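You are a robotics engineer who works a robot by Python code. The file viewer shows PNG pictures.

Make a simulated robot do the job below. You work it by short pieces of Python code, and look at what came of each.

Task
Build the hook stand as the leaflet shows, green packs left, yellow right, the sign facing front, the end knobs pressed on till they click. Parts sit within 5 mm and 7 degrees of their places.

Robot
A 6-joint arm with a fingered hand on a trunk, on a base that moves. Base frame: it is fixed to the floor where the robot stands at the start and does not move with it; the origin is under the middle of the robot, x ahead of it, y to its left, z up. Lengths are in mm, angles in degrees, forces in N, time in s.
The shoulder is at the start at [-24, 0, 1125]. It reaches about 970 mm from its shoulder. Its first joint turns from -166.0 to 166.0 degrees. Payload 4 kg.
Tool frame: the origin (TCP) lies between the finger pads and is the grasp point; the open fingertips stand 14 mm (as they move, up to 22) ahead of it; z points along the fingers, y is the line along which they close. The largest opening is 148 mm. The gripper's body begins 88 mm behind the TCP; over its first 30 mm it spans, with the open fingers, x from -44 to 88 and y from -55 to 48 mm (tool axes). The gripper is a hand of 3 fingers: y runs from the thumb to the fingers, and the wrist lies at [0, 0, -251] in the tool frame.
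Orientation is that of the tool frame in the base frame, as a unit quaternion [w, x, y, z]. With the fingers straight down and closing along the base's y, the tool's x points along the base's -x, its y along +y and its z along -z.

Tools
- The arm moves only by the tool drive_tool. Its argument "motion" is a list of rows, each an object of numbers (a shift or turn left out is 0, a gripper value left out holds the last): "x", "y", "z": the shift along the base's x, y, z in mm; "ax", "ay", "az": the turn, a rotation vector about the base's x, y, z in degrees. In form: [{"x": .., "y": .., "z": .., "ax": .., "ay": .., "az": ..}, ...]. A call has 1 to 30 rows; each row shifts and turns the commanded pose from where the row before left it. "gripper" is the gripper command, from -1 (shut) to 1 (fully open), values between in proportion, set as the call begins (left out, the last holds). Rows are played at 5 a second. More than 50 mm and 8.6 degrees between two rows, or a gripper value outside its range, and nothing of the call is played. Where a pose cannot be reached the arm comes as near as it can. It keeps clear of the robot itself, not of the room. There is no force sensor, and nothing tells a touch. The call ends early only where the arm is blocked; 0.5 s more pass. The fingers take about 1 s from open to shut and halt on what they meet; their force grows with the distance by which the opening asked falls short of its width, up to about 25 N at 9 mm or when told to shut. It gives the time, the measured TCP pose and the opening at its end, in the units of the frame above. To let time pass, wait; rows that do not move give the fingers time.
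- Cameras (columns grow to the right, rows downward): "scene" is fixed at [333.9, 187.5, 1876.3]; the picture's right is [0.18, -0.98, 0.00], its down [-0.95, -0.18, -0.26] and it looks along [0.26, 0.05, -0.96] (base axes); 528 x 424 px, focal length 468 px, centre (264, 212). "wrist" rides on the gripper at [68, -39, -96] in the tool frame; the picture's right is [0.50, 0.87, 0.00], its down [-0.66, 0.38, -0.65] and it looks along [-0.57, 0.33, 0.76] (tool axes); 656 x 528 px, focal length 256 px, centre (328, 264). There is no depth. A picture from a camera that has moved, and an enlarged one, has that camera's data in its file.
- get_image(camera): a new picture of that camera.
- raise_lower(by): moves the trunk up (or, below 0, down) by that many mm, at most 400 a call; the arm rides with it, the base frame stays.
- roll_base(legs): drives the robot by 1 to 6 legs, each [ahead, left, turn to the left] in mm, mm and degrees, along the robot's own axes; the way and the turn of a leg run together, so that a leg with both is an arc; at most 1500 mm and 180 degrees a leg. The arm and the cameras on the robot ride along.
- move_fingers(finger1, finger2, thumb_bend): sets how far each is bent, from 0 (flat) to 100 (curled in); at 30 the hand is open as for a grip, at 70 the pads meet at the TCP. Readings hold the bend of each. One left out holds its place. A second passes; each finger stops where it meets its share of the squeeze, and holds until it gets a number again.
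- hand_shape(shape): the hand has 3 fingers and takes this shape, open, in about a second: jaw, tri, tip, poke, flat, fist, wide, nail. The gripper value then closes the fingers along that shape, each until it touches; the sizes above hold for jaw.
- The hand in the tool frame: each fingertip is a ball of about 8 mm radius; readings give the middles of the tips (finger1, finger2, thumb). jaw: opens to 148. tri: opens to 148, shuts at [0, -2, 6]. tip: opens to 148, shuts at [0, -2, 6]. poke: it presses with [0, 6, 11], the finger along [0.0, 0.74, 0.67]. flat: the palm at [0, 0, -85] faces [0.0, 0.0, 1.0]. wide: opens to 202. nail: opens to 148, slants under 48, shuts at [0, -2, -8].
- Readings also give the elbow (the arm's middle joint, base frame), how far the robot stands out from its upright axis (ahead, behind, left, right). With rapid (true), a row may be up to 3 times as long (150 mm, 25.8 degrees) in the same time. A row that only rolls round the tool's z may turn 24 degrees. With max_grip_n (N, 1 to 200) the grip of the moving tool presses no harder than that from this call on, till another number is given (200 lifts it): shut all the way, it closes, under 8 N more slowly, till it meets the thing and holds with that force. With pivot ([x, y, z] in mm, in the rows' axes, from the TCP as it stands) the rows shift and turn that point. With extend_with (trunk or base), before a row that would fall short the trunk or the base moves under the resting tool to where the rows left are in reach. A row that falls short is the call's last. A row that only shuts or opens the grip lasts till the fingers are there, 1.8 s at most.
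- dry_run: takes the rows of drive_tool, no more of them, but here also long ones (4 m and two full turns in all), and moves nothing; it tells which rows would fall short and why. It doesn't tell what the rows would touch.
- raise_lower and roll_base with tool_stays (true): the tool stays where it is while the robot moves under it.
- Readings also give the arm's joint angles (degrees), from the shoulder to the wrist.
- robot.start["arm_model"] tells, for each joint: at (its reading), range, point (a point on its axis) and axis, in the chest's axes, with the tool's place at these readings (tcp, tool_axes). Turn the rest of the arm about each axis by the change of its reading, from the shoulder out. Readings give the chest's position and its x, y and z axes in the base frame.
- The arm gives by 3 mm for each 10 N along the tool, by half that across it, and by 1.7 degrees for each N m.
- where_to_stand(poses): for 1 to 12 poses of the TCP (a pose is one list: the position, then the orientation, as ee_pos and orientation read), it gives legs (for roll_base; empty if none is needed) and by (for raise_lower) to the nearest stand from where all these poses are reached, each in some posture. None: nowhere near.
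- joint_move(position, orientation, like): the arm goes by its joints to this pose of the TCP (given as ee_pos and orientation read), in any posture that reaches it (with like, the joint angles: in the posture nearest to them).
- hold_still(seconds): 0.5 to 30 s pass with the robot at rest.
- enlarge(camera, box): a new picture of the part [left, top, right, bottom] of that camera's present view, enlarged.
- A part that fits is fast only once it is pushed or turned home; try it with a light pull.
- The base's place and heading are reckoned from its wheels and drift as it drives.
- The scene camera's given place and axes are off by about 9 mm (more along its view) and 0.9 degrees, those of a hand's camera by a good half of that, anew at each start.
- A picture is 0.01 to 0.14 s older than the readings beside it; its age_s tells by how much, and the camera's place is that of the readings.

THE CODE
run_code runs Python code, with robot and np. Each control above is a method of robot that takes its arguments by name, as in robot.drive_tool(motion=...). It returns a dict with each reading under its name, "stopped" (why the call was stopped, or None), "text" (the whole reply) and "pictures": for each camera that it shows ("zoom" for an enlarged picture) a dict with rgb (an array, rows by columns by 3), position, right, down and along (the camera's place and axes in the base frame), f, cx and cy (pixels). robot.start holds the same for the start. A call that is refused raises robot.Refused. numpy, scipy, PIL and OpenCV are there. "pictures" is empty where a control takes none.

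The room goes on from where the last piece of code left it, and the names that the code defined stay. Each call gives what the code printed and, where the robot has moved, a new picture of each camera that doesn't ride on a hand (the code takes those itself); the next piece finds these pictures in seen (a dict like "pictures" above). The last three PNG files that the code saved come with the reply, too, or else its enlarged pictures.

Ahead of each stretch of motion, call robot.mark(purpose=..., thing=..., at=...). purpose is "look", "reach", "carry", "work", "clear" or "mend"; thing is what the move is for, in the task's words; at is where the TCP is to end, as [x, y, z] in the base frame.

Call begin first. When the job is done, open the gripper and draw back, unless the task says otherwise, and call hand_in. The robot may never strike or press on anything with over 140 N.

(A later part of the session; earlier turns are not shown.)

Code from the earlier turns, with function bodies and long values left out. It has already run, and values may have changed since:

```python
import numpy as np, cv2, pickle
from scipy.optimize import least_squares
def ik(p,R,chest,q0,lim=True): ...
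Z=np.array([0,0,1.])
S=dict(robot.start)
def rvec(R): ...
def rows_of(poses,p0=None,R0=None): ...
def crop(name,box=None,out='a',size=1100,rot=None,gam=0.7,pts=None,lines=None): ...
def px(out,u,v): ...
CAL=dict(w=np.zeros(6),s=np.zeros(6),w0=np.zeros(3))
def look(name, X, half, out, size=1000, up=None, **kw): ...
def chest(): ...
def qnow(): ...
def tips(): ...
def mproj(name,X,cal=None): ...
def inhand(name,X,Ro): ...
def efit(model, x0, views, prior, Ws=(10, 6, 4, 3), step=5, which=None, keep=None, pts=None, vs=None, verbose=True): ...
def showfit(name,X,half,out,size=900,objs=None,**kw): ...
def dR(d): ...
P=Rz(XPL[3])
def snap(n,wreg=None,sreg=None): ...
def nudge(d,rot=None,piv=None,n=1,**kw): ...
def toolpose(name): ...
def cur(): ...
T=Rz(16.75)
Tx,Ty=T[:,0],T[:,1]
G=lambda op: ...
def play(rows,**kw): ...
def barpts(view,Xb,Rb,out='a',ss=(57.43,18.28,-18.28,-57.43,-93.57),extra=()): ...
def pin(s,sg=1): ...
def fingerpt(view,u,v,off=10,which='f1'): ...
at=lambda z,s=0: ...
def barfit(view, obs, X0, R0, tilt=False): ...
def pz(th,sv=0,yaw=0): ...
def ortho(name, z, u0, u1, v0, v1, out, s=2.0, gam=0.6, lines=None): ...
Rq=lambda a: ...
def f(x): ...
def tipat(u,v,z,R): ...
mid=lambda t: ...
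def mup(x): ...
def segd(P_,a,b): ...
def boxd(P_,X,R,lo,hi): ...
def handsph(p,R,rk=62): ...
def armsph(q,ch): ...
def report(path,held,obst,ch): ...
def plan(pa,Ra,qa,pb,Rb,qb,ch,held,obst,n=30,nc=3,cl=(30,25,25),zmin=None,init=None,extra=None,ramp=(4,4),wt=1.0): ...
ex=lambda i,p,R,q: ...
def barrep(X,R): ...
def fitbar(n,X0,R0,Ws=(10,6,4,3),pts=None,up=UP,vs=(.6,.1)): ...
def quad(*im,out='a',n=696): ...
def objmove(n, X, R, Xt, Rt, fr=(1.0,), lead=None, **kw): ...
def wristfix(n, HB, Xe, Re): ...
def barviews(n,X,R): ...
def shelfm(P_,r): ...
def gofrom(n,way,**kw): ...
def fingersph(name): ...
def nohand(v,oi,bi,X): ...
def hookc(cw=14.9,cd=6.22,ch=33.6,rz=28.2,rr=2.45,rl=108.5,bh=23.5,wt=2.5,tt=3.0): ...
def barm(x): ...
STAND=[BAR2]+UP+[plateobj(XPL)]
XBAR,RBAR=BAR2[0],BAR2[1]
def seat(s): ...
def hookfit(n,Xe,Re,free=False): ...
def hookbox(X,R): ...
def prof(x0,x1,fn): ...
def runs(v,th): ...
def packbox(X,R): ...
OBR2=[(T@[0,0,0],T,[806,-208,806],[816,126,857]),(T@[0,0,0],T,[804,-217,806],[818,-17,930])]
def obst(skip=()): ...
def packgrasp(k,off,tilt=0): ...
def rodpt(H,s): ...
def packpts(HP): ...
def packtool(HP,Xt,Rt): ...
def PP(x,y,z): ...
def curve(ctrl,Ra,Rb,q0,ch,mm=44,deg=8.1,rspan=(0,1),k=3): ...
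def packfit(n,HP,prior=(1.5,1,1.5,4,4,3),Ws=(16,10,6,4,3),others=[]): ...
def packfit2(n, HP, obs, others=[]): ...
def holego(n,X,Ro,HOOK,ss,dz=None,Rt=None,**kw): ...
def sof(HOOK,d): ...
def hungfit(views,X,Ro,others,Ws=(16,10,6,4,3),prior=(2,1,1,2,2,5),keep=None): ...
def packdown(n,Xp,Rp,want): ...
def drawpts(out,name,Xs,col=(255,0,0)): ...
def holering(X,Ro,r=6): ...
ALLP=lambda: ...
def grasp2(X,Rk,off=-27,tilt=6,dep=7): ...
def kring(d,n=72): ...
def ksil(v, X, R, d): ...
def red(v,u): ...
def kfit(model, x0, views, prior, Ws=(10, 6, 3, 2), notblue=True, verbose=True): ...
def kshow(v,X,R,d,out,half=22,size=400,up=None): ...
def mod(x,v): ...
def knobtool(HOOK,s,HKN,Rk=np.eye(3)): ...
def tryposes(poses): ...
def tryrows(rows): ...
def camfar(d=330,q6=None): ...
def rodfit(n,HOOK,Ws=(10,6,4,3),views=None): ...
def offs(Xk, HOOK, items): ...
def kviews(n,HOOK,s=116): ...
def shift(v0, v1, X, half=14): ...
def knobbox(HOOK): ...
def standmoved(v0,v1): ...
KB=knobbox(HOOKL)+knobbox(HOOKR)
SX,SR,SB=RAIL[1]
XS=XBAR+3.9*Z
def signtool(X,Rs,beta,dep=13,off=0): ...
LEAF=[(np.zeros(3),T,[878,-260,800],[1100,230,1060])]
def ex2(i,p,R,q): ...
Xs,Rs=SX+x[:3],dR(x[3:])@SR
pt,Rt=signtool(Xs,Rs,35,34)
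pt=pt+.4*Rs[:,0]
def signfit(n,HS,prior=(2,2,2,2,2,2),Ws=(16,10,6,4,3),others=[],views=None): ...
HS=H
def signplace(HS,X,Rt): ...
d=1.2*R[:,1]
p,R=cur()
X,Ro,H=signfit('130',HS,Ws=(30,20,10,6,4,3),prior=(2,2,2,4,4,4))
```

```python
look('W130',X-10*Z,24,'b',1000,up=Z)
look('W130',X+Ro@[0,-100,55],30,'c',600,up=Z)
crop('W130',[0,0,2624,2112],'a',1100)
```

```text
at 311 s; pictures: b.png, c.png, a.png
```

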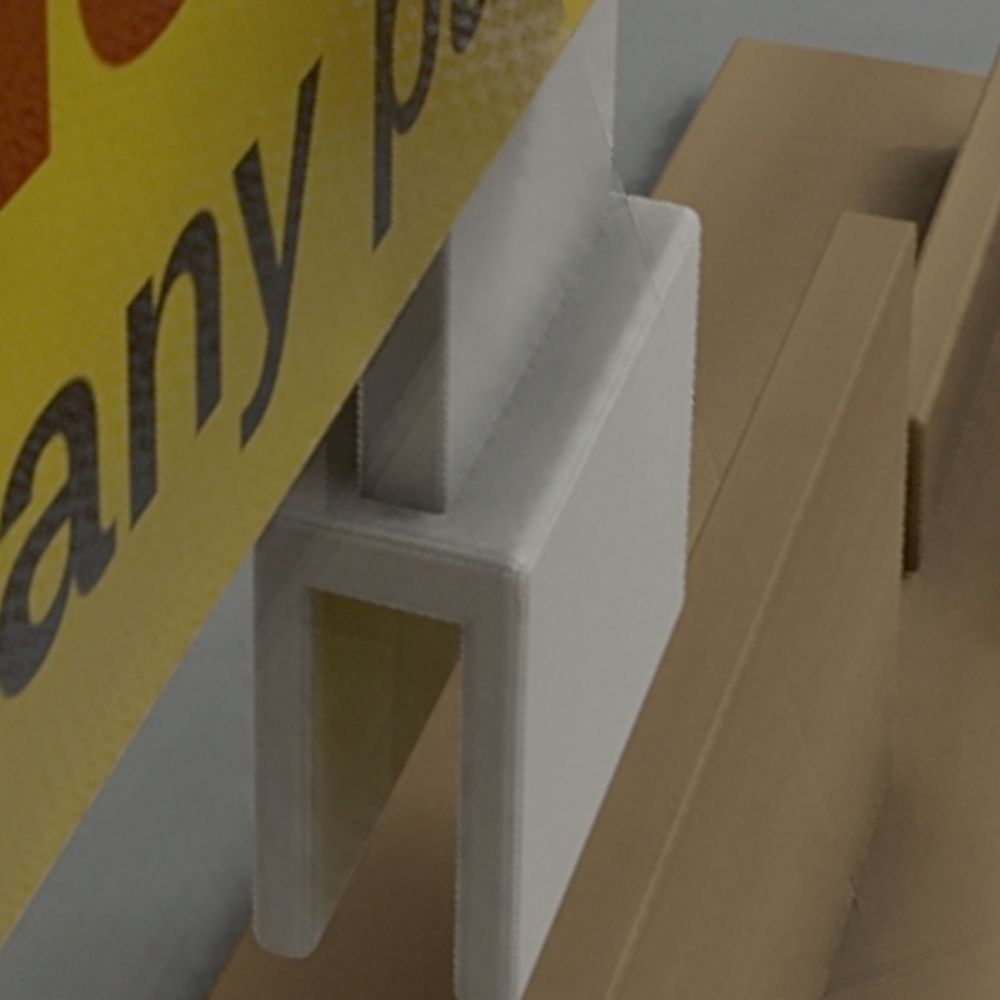

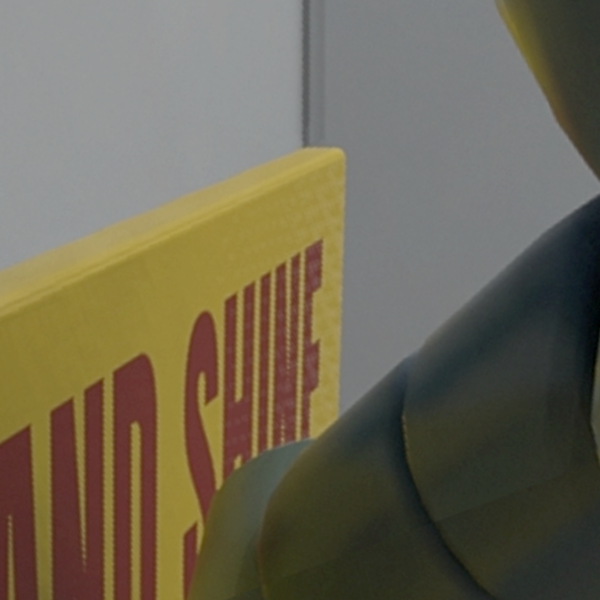

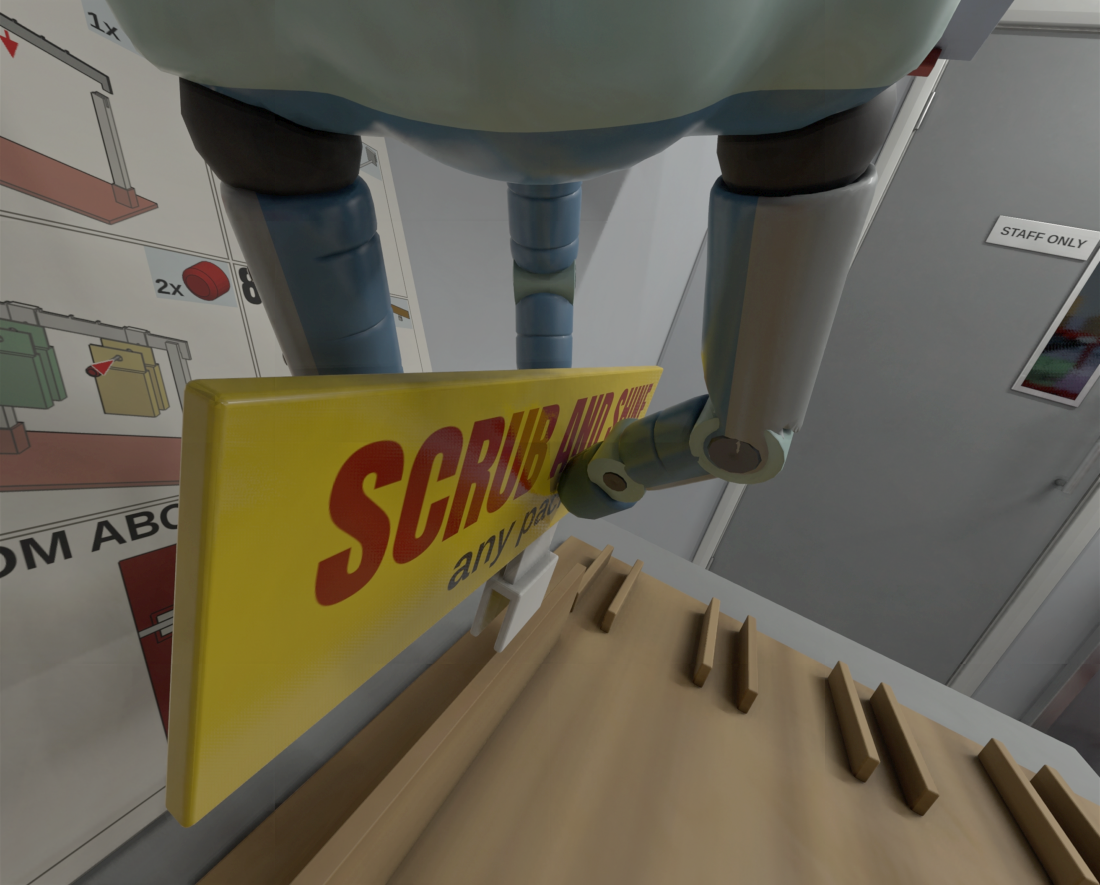

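```python
def signc(hw=100.35,th=2.35,h=55.3,neck=13.8,cw=14.94,cd=6.21,ch=24.,wt=2.85,tt=3.9,nw=12,nt=2):
    return [([-th,-hw,neck],[th,hw,neck+h],.9),([-cd,-cw,-ch],[-cd+wt,cw,0],.7),([cd-wt,-cw,-ch],[cd,cw,0],.7),([-cd,-cw,-tt],[cd,cw,0],.7),([-nt,-nw,-1],[nt,nw,neck+1],.5)]
pts=[(0,(-2.35,100.35,13.8),px('a',189,828)),(0,(2.35,100.35,69.1),px('a',186,380)),(0,(-2.35,-100.35,69.1),px('c',346,149)),(0,(-6.2,-14.9,0),px('b',699,208)),(0,(-6.2,14.9,0),px('b',524,570)),(0,(4.8,14.9,-24),px('b',283,958)),(0,(-3.35,14.9,-3.9),px('b',464,625)),(0,(3.35,14.9,-3.9),px('b',312,589))]
X0,R0_=X,Ro
s=least_squares(lambda x:np.r_[np.concatenate([(mproj(o[0],X0+x[:3]+dR(x[3:])@R0_@np.array(m,float))-o[1:])/3 for _,m,o in pts]),x/10],np.zeros(6)); print(s.x,s.fun.round(1))
X1,R1=X0+s.x[:3],dR(s.x[3:])@R0_
d0=np.array([100.35,2.35,55.3,13.8,14.94,6.21,24,2.85,3.9,12,2])
x=efit(lambda x:[(X1+x[:3],dR(x[3:6])@R1,signc(*x[6:]))],np.r_[np.zeros(6),d0],['W130'],[3,3,3,3,3,3,.1,.2,.5,.5,.1,.1,.5,.2,.4,1,.3],Ws=(8,5,3,2),step=1.2)
SB=signc(*x[6:]); X,Ro=X1+x[:3],dR(x[3:6])@R1; H=inhand('W130',X,Ro); print(H[0],T.T@rvec(Ro@T.T))
showfit('W130',X+25*Z,90,'a',1000,up=Z); showfit('W130',X-10*Z,26,'b',800,up=Z)
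```

```text
[-0.73  1.46 -0.2   0.02 -0.62 -0.75] [-0.1 -0.1  0.1 -0.   0.2 -0.8 -0.7  0.1 -0.3  0.6  0.   0.2  0.6  0.   0.1 -0.1 -0.1  0.1 -0.   0.  -0.1 -0.1]
x [ -0.44   0.66   0.51   0.03  -0.2    0.21 100.35   2.45  55.29  13.95  14.93   6.21  23.91   2.9    4.05  12.4    2.14] 
sd [0.1  0.12 0.14 0.03 0.06 0.06 0.1  0.03 0.23 0.22 0.09 0.04 0.19 0.08 0.38 0.76 0.2 ]
   W130 124 med 0.17 
[21.   -3.82 34.16] [-0.64 -1.44  0.58]
at 311 s; pictures: a.png, b.png
```

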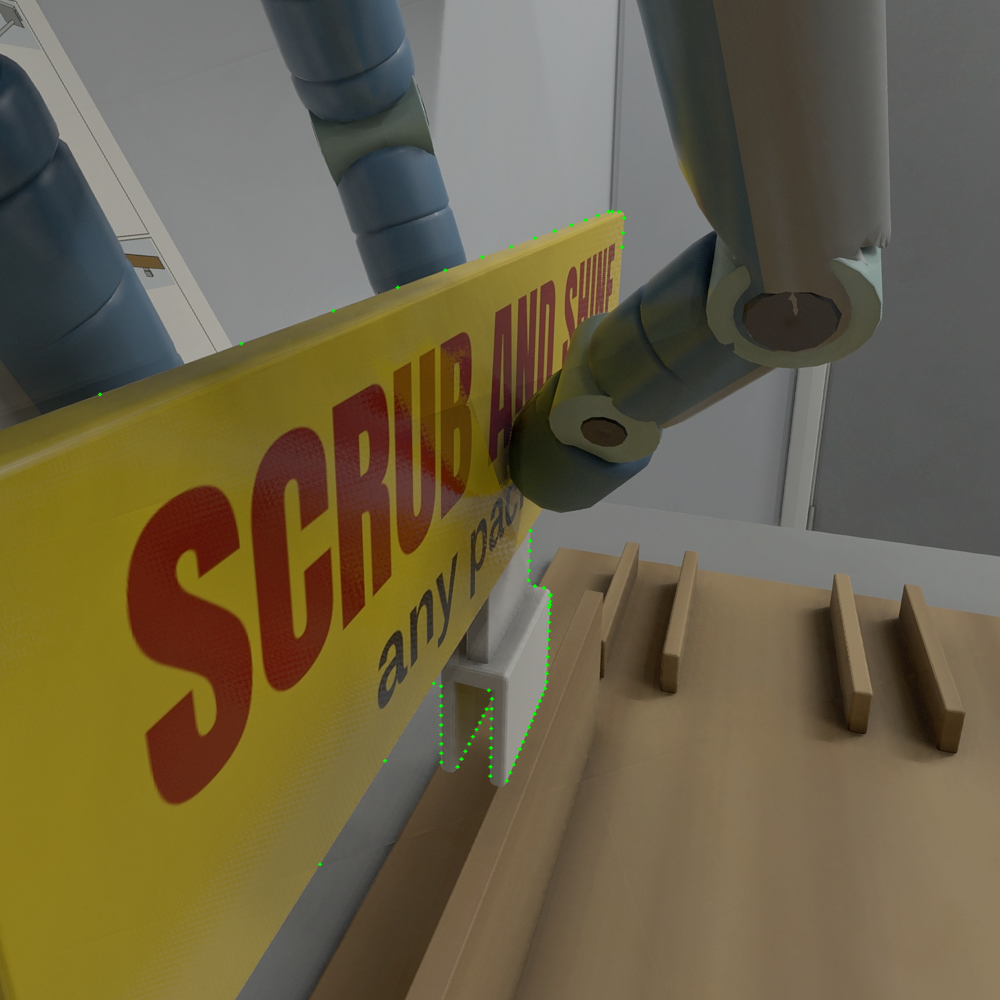

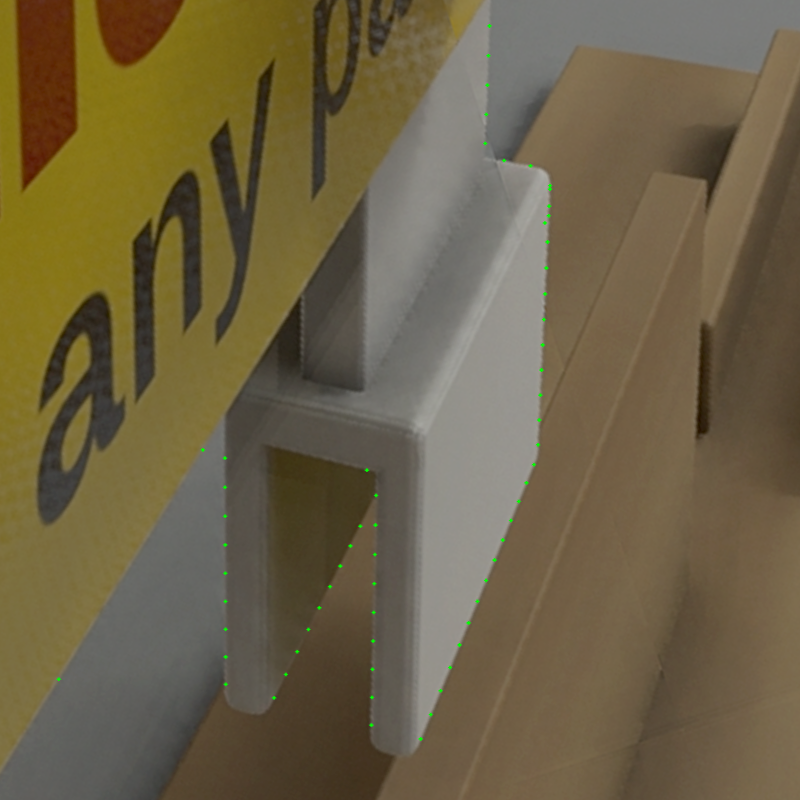

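```python
HS=H
g=np.array([[0,y,z] for y in np.linspace(-100,100,7) for z in(14,69)]+[[x,y,-24] for x in(-6,6) for y in(-15,15)]); held=HS[0]+g@HS[1].T
OB=[o for o in obst() if o is not OBR2[1]]+KB+LEAF; pa,R0=cur(); qa=qnow(); ch=chest()
pb,Rb=signplace(HS,XBAR+34*Z,P); qb=ik(pb,Rb,ch,np.array([-37,34,65,-23,105,57.]))[0]; print(qb)
path=curve([pa,pa+25*Z-35*Tx,PP(90,-290,1085),PP(-45,-170,1145),PP(-75,-30,1142),pb+8*Z-30*P[:,0],pb],R0,Rb,qa,ch); report(path,held,OB,ch)
rows=rows_of([(p,R) for p,R,q in path]); print(len(rows),tryrows(rows))
```

```text
[-35.82  34.25  64.43 -22.31 104.97  56.12]
0 [ 278. -382.  950.] q [ 10.  40.  82. -44.  52.  19.] held 29 hand 27 arm 64 self 125 shelf 53 zmin 886 vmax 36
1 [ 245. -374.  974.] q [  8.  35.  89. -44.  53.  21.] held 61 hand 54 arm 99 self 125 shelf 38 zmin 910 vmax 54
2 [ 213. -360.  997.] q [  6.  29.  95. -44.  55.  24.] held 94 hand 80 arm 131 self 125 shelf 35 zmin 932 vmax 78
3 [ 182. -342. 1018.] q [  3.  25.  99. -43.  57.  26.] held 125 hand 104 arm 160 self 125 shelf 43 zmin 954 vmax 105
4 [ 151. -323. 1039.] q [  0.  20. 102. -41.  60.  28.] held 137 hand 82 arm 161 self 125 shelf 46 zmin 974 vmax 133
5 [ 120. -303. 1058.] q [ -4.  17. 105. -39.  64.  31.] held 102 hand 59 arm 166 self 125 shelf 44 zmin 994 vmax 162
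6 [  90. -282. 1077.] q [ -8.  13. 107. -37.  68.  34.] held 67 hand 51 arm 176 self 125 shelf 43 zmin 1013 vmax 191
7 [  60. -259. 1094.] q [-12.  10. 108. -35.  73.  37.] held 36 hand 62 arm 188 self 125 shelf 42 zmin 1030 vmax 222
8 [  31. -234. 1109.] q [-17.   9. 108. -33.  77.  41.] held 28 hand 51 arm 200 self 125 shelf 38 zmin 1045 vmax 255
9 [   3. -206. 1123.] q [-22.   8. 107. -31.  82.  45.] held 34 hand 41 arm 214 self 125 shelf 37 zmin 1058 vmax 289
10 [ -22. -174. 1133.] q [-27.   8. 105. -28.  86.  49.] held 23 hand 47 arm 226 self 125 shelf 29 zmin 1069 vmax 326
11 [ -43. -139. 1139.] q [-32.  10. 101. -26.  90.  54.] held 36 hand 54 arm 235 self 125 shelf 24 zmin 1075 vmax 366
12 [ -56.  -99. 1142.] q [-36.  14.  96. -24.  94.  57.] held 38 hand 61 arm 237 self 125 shelf 20 zmin 1078 vmax 406
13 [ -60.  -58. 1142.] q [-39.  19.  88. -22.  97.  60.] held 37 hand 63 arm 237 self 125 shelf 16 zmin 1078 vmax 445
14 [ -46.  -20. 1138.] q [-39.  26.  78. -21. 101.  60.] held 34 hand 55 arm 233 self 125 shelf 9 zmin 1074 vmax 475
15 [ -11.    1. 1132.] q [-37.  32.  68. -22. 104.  58.] held 13 hand 46 arm 224 self 125 shelf 7 zmin 1068 vmax 482
16 [   5.    3. 1128.] q [-36.  34.  64. -22. 105.  56.] held 8 hand 47 arm 220 self 125 shelf 6 zmin 1064 vmax 478
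17 every row is in reach
at 311 s; pictures: scene
```

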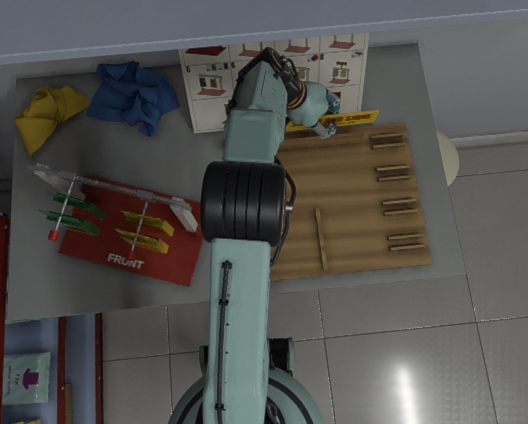

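```python
path=curve([pa,pa+28*Z-35*Tx,PP(85,-310,1095),PP(-60,-195,1152),PP(-78,-35,1143),pb+8*Z-30*P[:,0],pb],R0,Rb,qa,ch); report(path[5:],held,OB,ch)
rows=rows_of([(p,R) for p,R,q in path]); t=tryrows(rows); print(len(rows),t); assert t.startswith('every')
play(rows)
snap('131',sreg=[0,90,270,300]); crop('W131',[0,0,2624,2112],'a',1200)
```

```text
0 [ 111. -315. 1068.] q [ -3.  14. 107. -39.  64.  30.] held 101 hand 67 arm 173 self 125 shelf 45 zmin 1004 vmax 153
1 [  78. -296. 1088.] q [ -7.  10. 109. -38.  68.  33.] held 65 hand 62 arm 184 self 125 shelf 47 zmin 1024 vmax 182
2 [  46. -274. 1106.] q [-11.   7. 111. -35.  73.  36.] held 36 hand 74 arm 198 self 125 shelf 43 zmin 1042 vmax 213
3 [  14. -249. 1121.] q [-17.   5. 111. -33.  78.  40.] held 38 hand 57 arm 212 self 125 shelf 41 zmin 1057 vmax 246
4 [ -15. -220. 1133.] q [-22.   4. 110. -31.  82.  45.] held 51 hand 49 arm 225 self 125 shelf 34 zmin 1069 vmax 283
5 [ -40. -185. 1141.] q [-28.   5. 108. -28.  87.  50.] held 45 hand 57 arm 236 self 125 shelf 31 zmin 1077 vmax 322
6 [ -57. -146. 1145.] q [-33.   8. 104. -25.  91.  55.] held 46 hand 64 arm 244 self 125 shelf 27 zmin 1081 vmax 364
7 [ -66. -104. 1146.] q [-37.  12.  97. -23.  94.  58.] held 41 hand 68 arm 243 self 125 shelf 21 zmin 1082 vmax 405
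8 [ -64.  -61. 1143.] q [-39.  18.  89. -22.  97.  60.] held 39 hand 66 arm 239 self 125 shelf 16 zmin 1079 vmax 443
9 [ -47.  -22. 1139.] q [-39.  25.  79. -21. 101.  60.] held 34 hand 56 arm 233 self 125 shelf 10 zmin 1075 vmax 473
10 [ -12.    1. 1132.] q [-37.  32.  68. -22. 104.  58.] held 14 hand 46 arm 224 self 125 shelf 7 zmin 1068 vmax 482
11 [   5.    3. 1128.] q [-36.  34.  64. -22. 105.  56.] held 8 hand 47 arm 220 self 125 shelf 6 zmin 1064 vmax 478
17 every row is in reach
t 315.2 p [ 549.58  525.89 1128.24] z [-0.056, -0.563, -0.825] y [0.998, -0.06, -0.027] gap 11.7 q [-35.7  34.1  64.2 -22.4 105.2  55.9] stop None
at 315 s; pictures: scene, a.png
```

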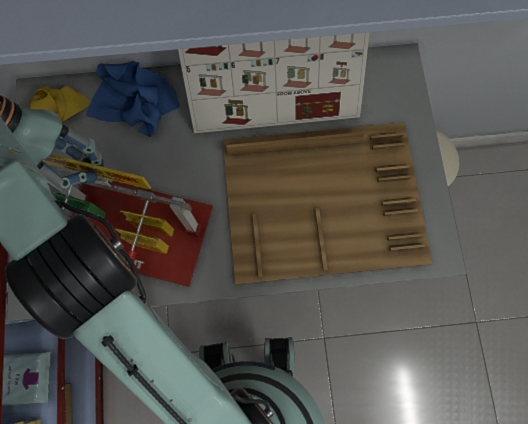

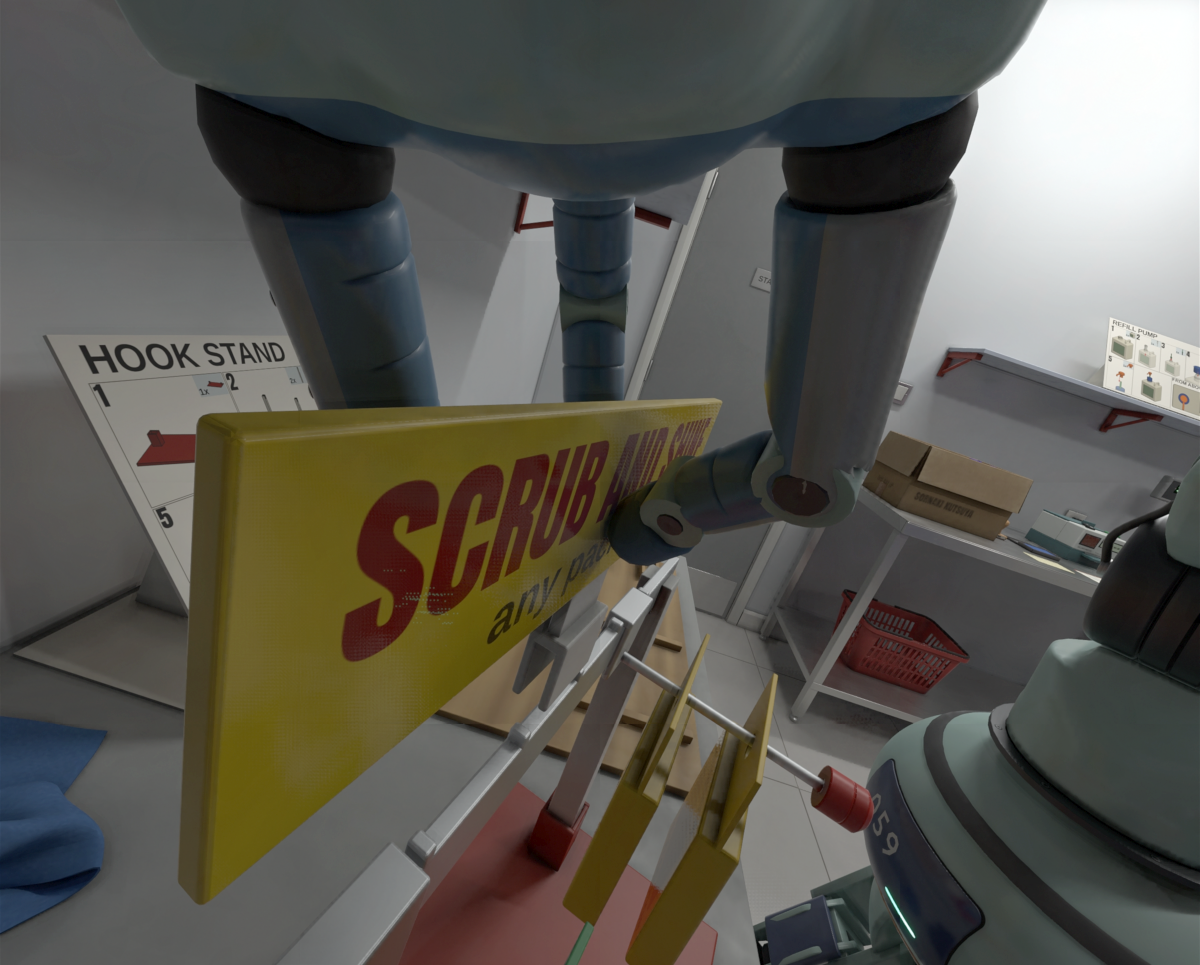

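```python
def signrel(n,HS,Xe=None,scene=True):
    p,R=toolpose('W'+n); SG=(p+R@HS[0],R@HS[1],SB)
    efit(lambda x:ALLP()+[SG],[0.],['W'+n],[1],Ws=(24,14,8,5,3),vs=(2,.3),step=1.5,which=range(len(ALLP())))
    X,Ro,H=signfit(n,HS,Ws=(8,5,3,2),prior=(1,1,1,1,1,1),others=ALLP())
    print('clip top rel bar',P.T@(X-XBAR),'mouth',P.T@(X+Ro@[0,0,-24]-XBAR),'turn',P.T@rvec(Ro@P.T)); return X,Ro,H
X,Ro,H=signrel('131',HS)
showfit('W131',XBAR+10*Z+20*P[:,1],75,'a',1100,up=Z,objs=[(X,Ro,SB)]+ALLP()); showfit('S131',XBAR+35*Z,125,'b',1100,objs=[(X,Ro,SB)]+ALLP())
```

```text
x [0.] 
sd [1.]
   W131 458 med 0.69 [ 0.68  1.81  3.   -0.03  0.13 -0.27]
x [ 0.25  0.2   0.04 -0.02  0.07  0.16] 
sd [0.04 0.02 0.04 0.02 0.04 0.02]
   W131 119 med 0.23 
in hand [21.13 -3.63 34.01] pinch at [ 1.09 -1.29 35.45] turn [-0.03  0.07  0.16]
clip top rel bar [ 1.91  1.71 37.76] mouth [ 1.81  1.72 13.76] turn [ 0.03  0.25 -0.05]
at 315 s; pictures: a.png, b.png
```

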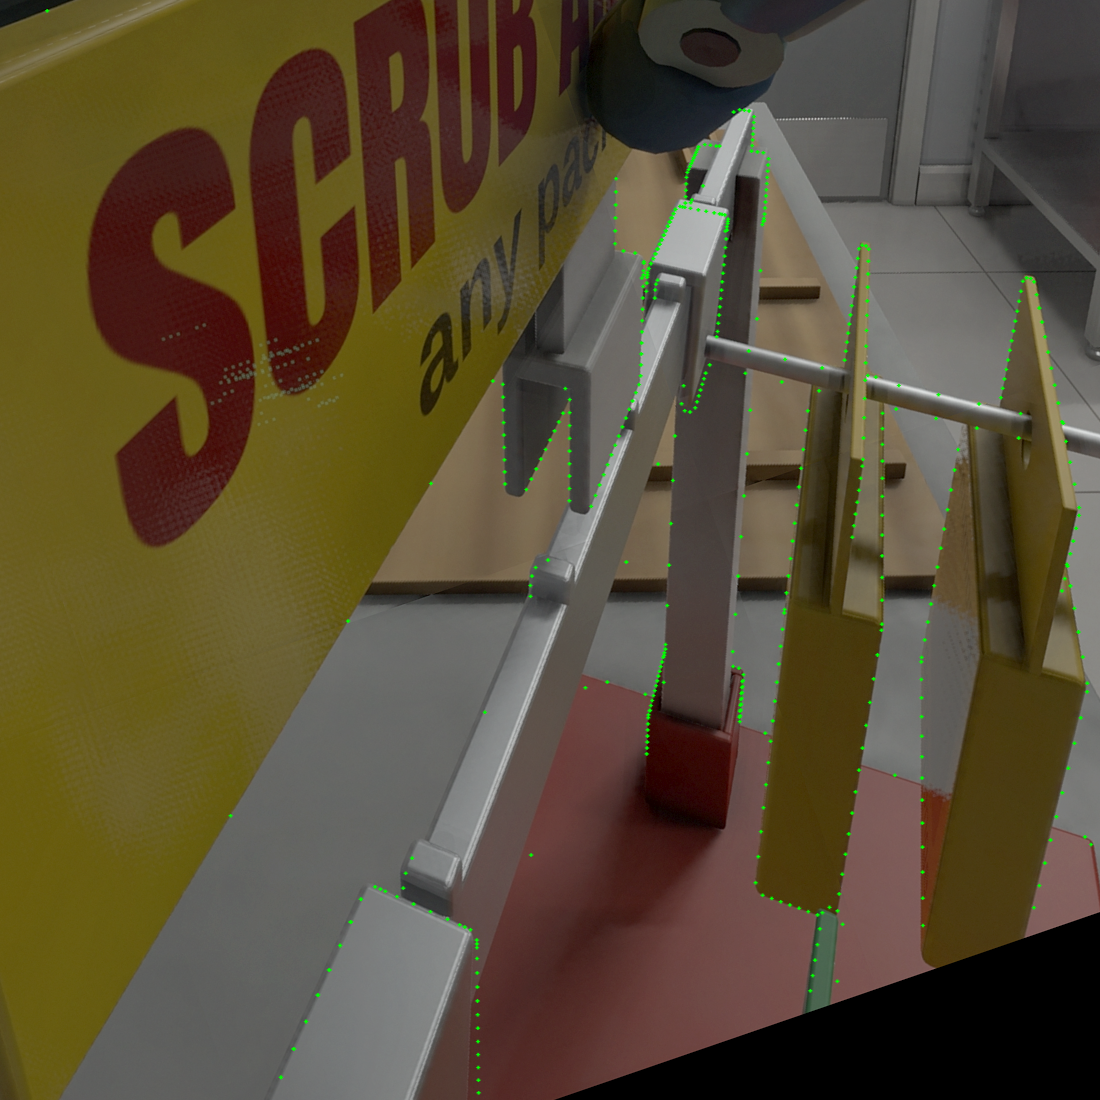

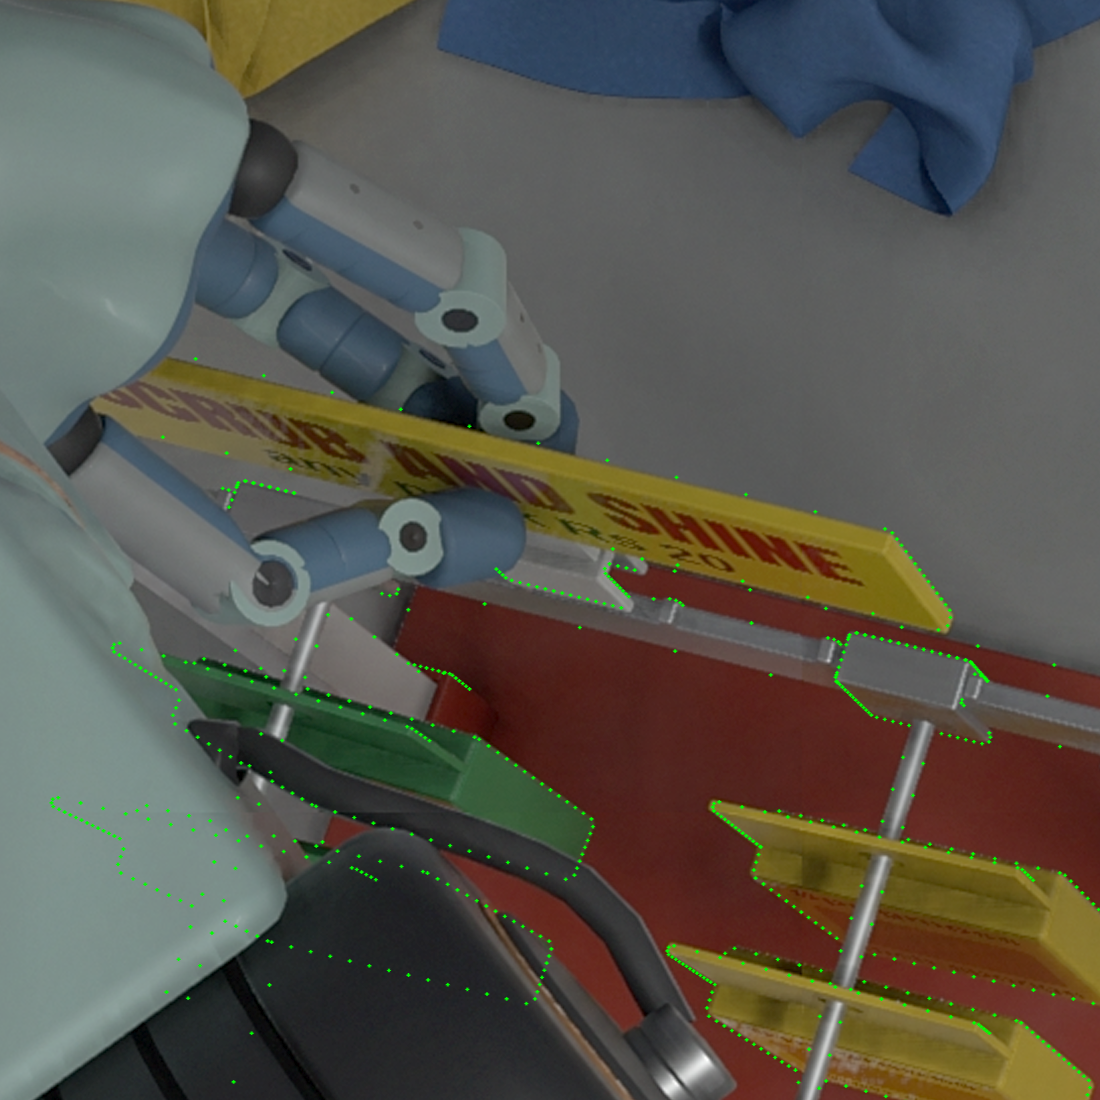

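```python
def signrel(n,HS):
    p,R=toolpose('W'+n); SG=(p+R@HS[0],R@HS[1],SB); ob=ALLP(); iw=[0,len(STAND),len(STAND)+1]
    efit(lambda x:ob+[SG],[0.],['W'+n],[1],Ws=(24,14,8,5),vs=(2,.3),step=1.5,which=range(len(ob)),verbose=False)
    efit(lambda x:ob+[SG],[0.],['W'+n],[1],Ws=(6,4,3,2),vs=(2,.3),step=.8,which=iw,keep=lambda v,oi,bi,Xw:abs(P[:,0]@(Xw-XBAR))<12)
    X,Ro,H=signfit(n,HS,Ws=(8,5,3,2),prior=(1,1,1,1,1,1),others=ob)
    print('clip top rel bar',P.T@(X-XBAR),'mouth',P.T@(X+Ro@[0,0,-24]-XBAR),'turn',P.T@rvec(Ro@P.T)); return X,Ro,H
X,Ro,H=signrel('131',HS); HS=H
objmove('131',X,Ro,XBAR+29.8*Z,P,fr=(.55,1.),lead=(.8,1.))
snap('132',sreg=[0,90,270,300]); X,Ro,H=signrel('132',HS)
showfit('W132',XBAR+10*Z+10*P[:,1],45,'a',1100,up=Z,objs=[(X,Ro,SB)]+ALLP()); showfit('S132',XBAR+12*Z,40,'b',900,objs=[(X,Ro,SB)]+ALLP())
```

```text
x [0.] 
sd [1.]
   W131 184 med 0.69 [ 1.41  0.28  6.11  1.08  0.79 -0.13]
x [ 0.24  0.27 -0.17 -0.02  0.07  0.16] 
sd [0.04 0.02 0.04 0.02 0.04 0.02]
   W131 118 med 0.23 
in hand [21.3  -3.64 34.15] pinch at [ 1.1  -1.35 35.66] turn [-0.03  0.07  0.16]
clip top rel bar [ 1.92  1.91 38.18] mouth [ 1.51  2.37 14.19] turn [1.1  0.98 0.09]
t 315.9 p [ 546.47  525.69 1119.16] z [-0.048, -0.578, -0.815] y [0.998, -0.068, -0.01] gap 11.7 q [-36.3  34.5  65.4 -23.1 104.6  57.6] stop None
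x [0.] 
sd [1.]
   W132 194 med 0.58 [1.27 0.66 8.13 1.21 1.16 0.38]
x [ 0.06  0.04 -0.05 -0.01  0.    0.01] 
sd [0.04 0.02 0.04 0.02 0.04 0.02]
   W132 118 med 0.22 
in hand [21.37 -3.57 34.16] pinch at [ 1.04 -1.39 35.71] turn [-0.01 -0.    0.01]
clip top rel bar [-0.13  1.66 30.58] mouth [-0.3   1.72  6.58] turn [0.16 0.42 0.18]
at 316 s; pictures: scene, a.png, b.png
```

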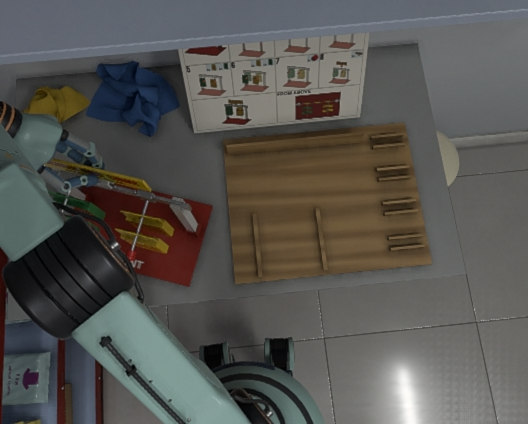

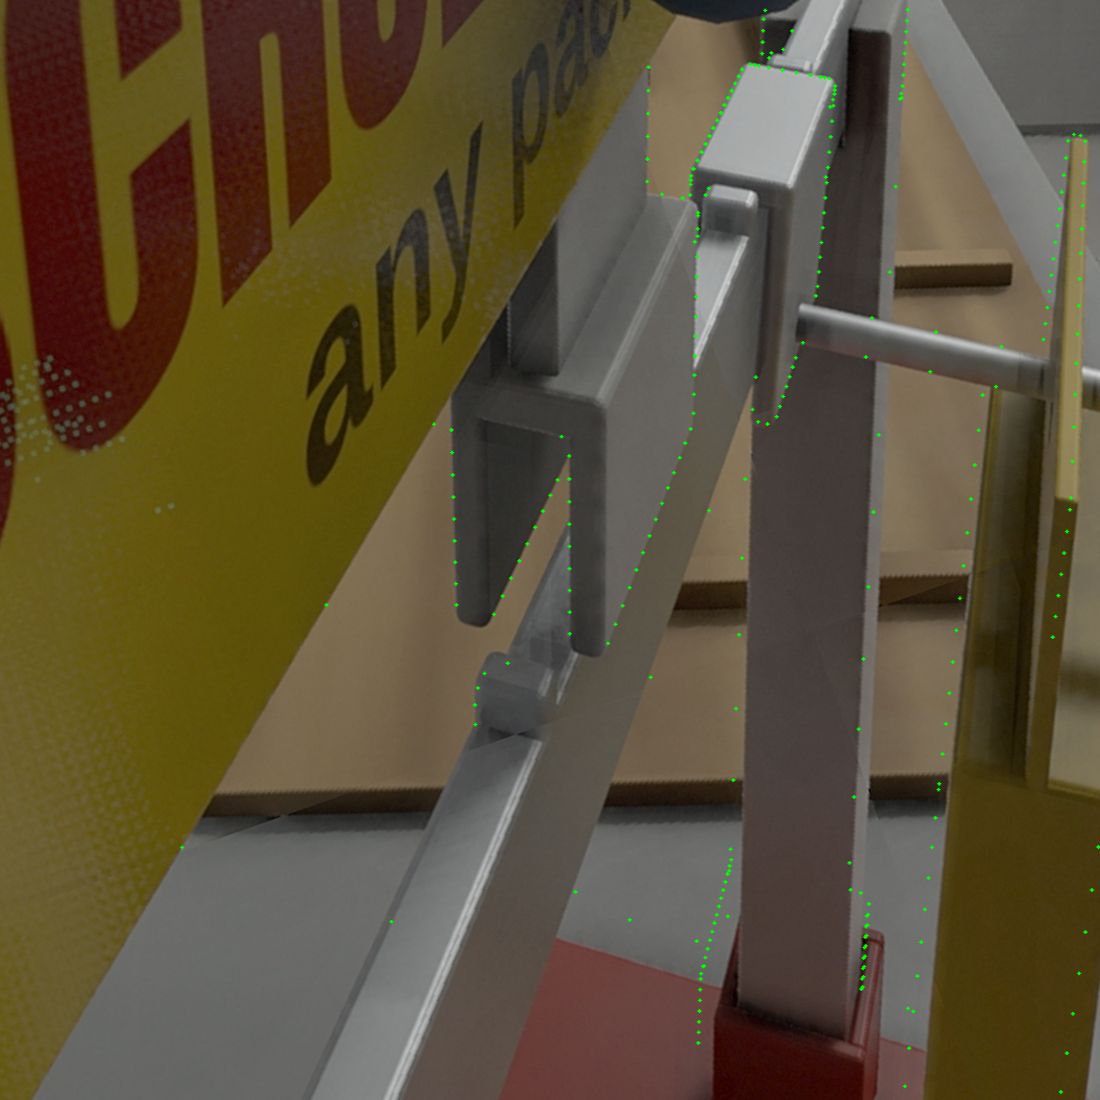

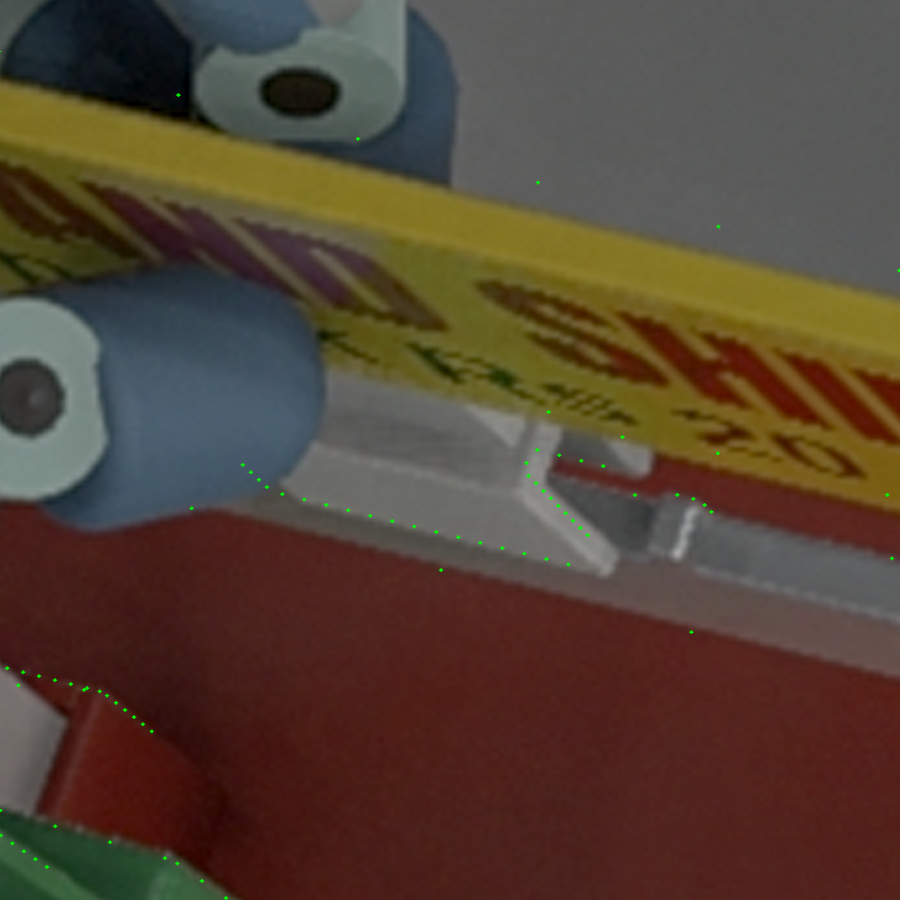

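```python
def signrel(n,HS,scene=True):
    v='W'+n; CAL.pop(v,None); p,R=toolpose(v); SG=(p+R@HS[0],R@HS[1],SB); ob=ALLP(); iw=[0,len(STAND),len(STAND)+1]
    efit(lambda x:ob+[SG],[0.],[v],[1],Ws=(24,14,8,5,3),vs=(2,.3),step=1.5,which=range(len(ob)))
    # shift only: bring the bar and the clips onto their edges
    x=efit(lambda x:[(o[0]+x,o[1],o[2]) for o in ob]+[SG],np.zeros(3),[v],[1,1,1],Ws=(5,3,2),step=.8,which=iw,keep=lambda v,oi,bi,Xw:abs(P[:,0]@(Xw-XBAR))<12 and Xw[2]>XBAR[2]-8)
    CAL[v]=CAL[v]-np.r_[x,0,0,0]
    X,Ro,H=signfit(n,HS,Ws=(8,5,3,2),prior=(1,1,1,1,1,1),others=ob)
    print('clip top rel bar',P.T@(X-XBAR),'mouth',P.T@(X+Ro@[0,0,-24]-XBAR),'turn',P.T@rvec(Ro@P.T)); return X,Ro,H
X,Ro,H=signrel('132',HS)
showfit('W132',XBAR+10*Z+10*P[:,1],45,'a',1100,up=Z,objs=[(X,Ro,SB)]+ALLP()); showfit('S132',XBAR+25*Z-35*P[:,1],70,'b',1100,objs=[(X,Ro,SB)]+ALLP())
```

```text
x [0.] 
sd [1.]
   W132 461 med 0.69 [ 0.24  2.01  4.24 -0.    0.09  0.09]
x [-0.85  1.33  2.26] 
sd [0.04 0.06 0.09]
   W132 152 med 0.52 
x [ 0.07 -0.03  0.21 -0.01 -0.    0.01] 
sd [0.04 0.02 0.04 0.02 0.04 0.02]
   W132 119 med 0.21 
in hand [21.16 -3.57 34.  ] pinch at [ 1.03 -1.31 35.45] turn [-0.01 -0.    0.01]
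clip top rel bar [ 0.73 -0.2  27.6 ] mouth [ 1.03 -0.62  3.6 ] turn [-0.99 -0.72 -0.11]
at 316 s; pictures: a.png, b.png
```

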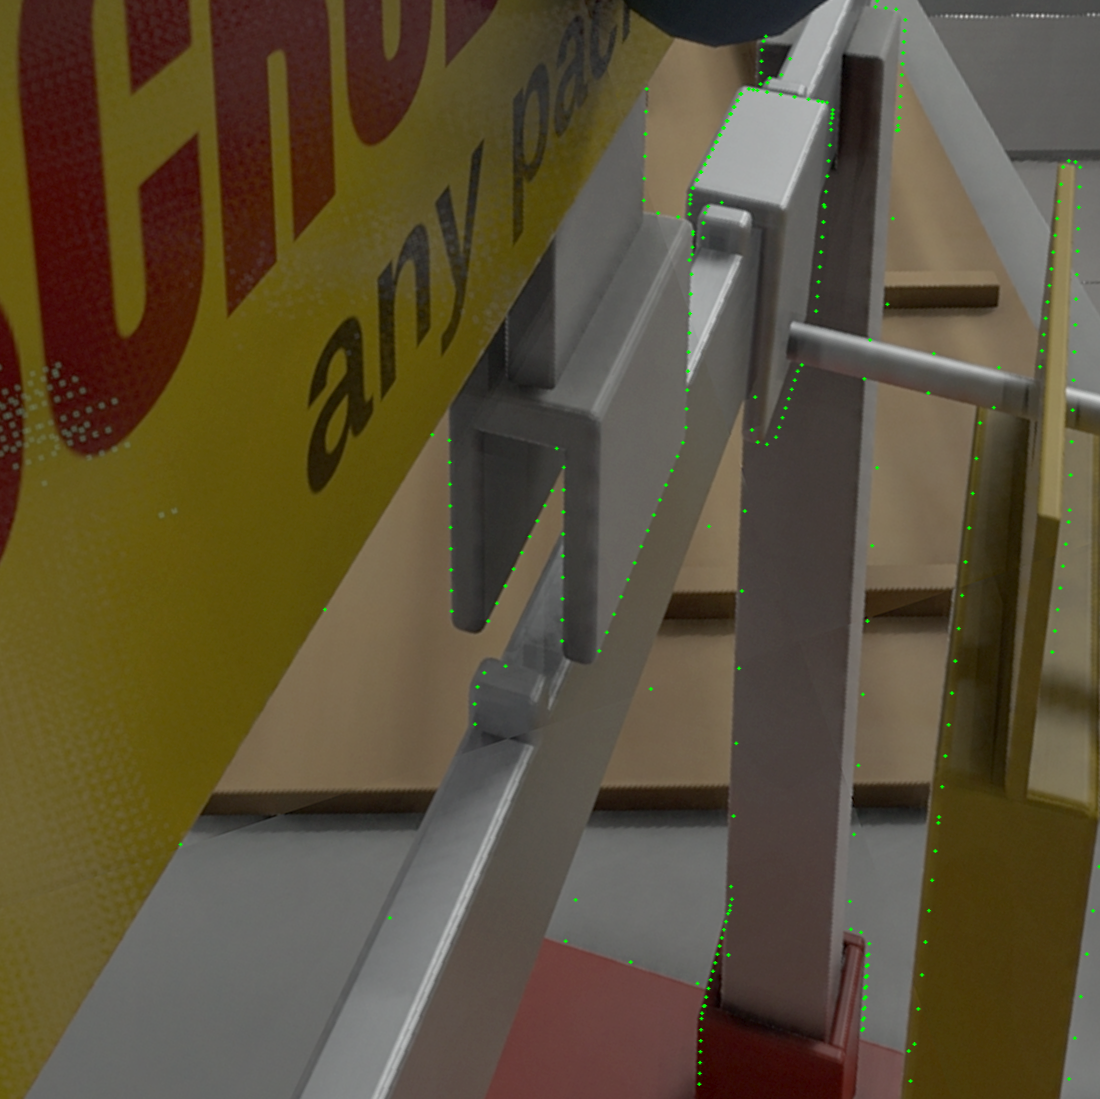

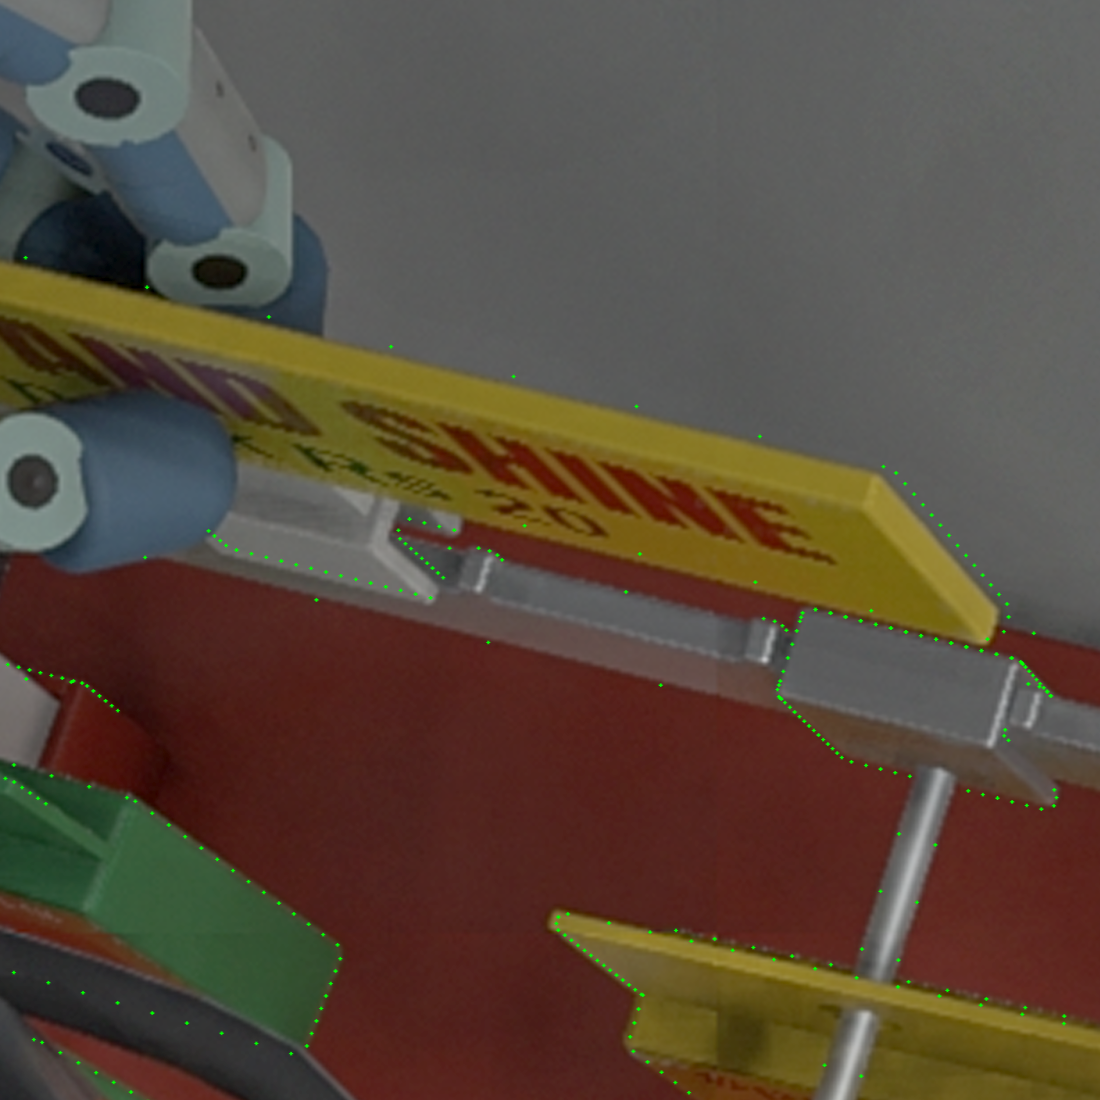

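```python
def joint(n,HS):
    v='W'+n; CAL.pop(v,None); CAL.pop('S'+n,None); p,R=toolpose(v); SG=(p+R@HS[0],R@HS[1],SB); ob=ALLP()
    kp_=lambda v,oi,bi,Xw:not(oi==0 and bi==0 and Xw[2]<XBAR[2]-15)
    efit(lambda x:ob+[SG],[0.],[v],[1],Ws=(24,14,8,5,3),vs=(2,.3),step=1.5,which=range(len(ob)),keep=kp_,verbose=False)
    X,Ro,H=signfit(n,HS,Ws=(8,5,3,2),prior=(1,1,1,1,1,1),others=ob); print('wrist only: mouth',P.T@(X+Ro@[0,0,-24]-XBAR),'turn',P.T@rvec(Ro@P.T))
    x=efit(lambda x:[(X+x[:3],dR(x[3:])@Ro,SB)]+ob,np.zeros(6),['S'+n],[1,1,.3,.15,.15,.15],Ws=(8,5,3),step=1.5,which=[0])
    X2,R2=X+x[:3],dR(x[3:])@Ro; print('scene: mouth',P.T@(X2+R2@[0,0,-24]-XBAR),'turn',P.T@rvec(R2@P.T))
    return X,Ro,H,X2,R2
X,Ro,H,X2,R2=joint('132',HS)
look('W132',XBAR+5*Z+16*P[:,1],17,'a',1100,up=Z,gam=.9); showfit('S132',XBAR+25*Z-35*P[:,1],70,'b',1100,objs=[(X2,R2,SB)]+ALLP())
```

```text
x [ 0.07 -0.03  0.21 -0.01 -0.    0.01] 
sd [0.04 0.02 0.04 0.02 0.04 0.02]
   W132 119 med 0.21 
in hand [21.16 -3.57 34.  ] pinch at [ 1.03 -1.31 35.45] turn [-0.01 -0.    0.01]
wrist only: mouth [0.11 0.66 5.87] turn [-0.99 -0.71 -0.11]
x [-0.58 -0.94 -0.12 -0.18 -0.19  0.01] 
sd [0.09 0.15 0.29 0.1  0.06 0.04]
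   S132 78 med 0.19 
scene: mouth [-0.33 -0.38  5.75] turn [-1.16 -0.92 -0.11]
at 316 s; pictures: a.png, b.png
```

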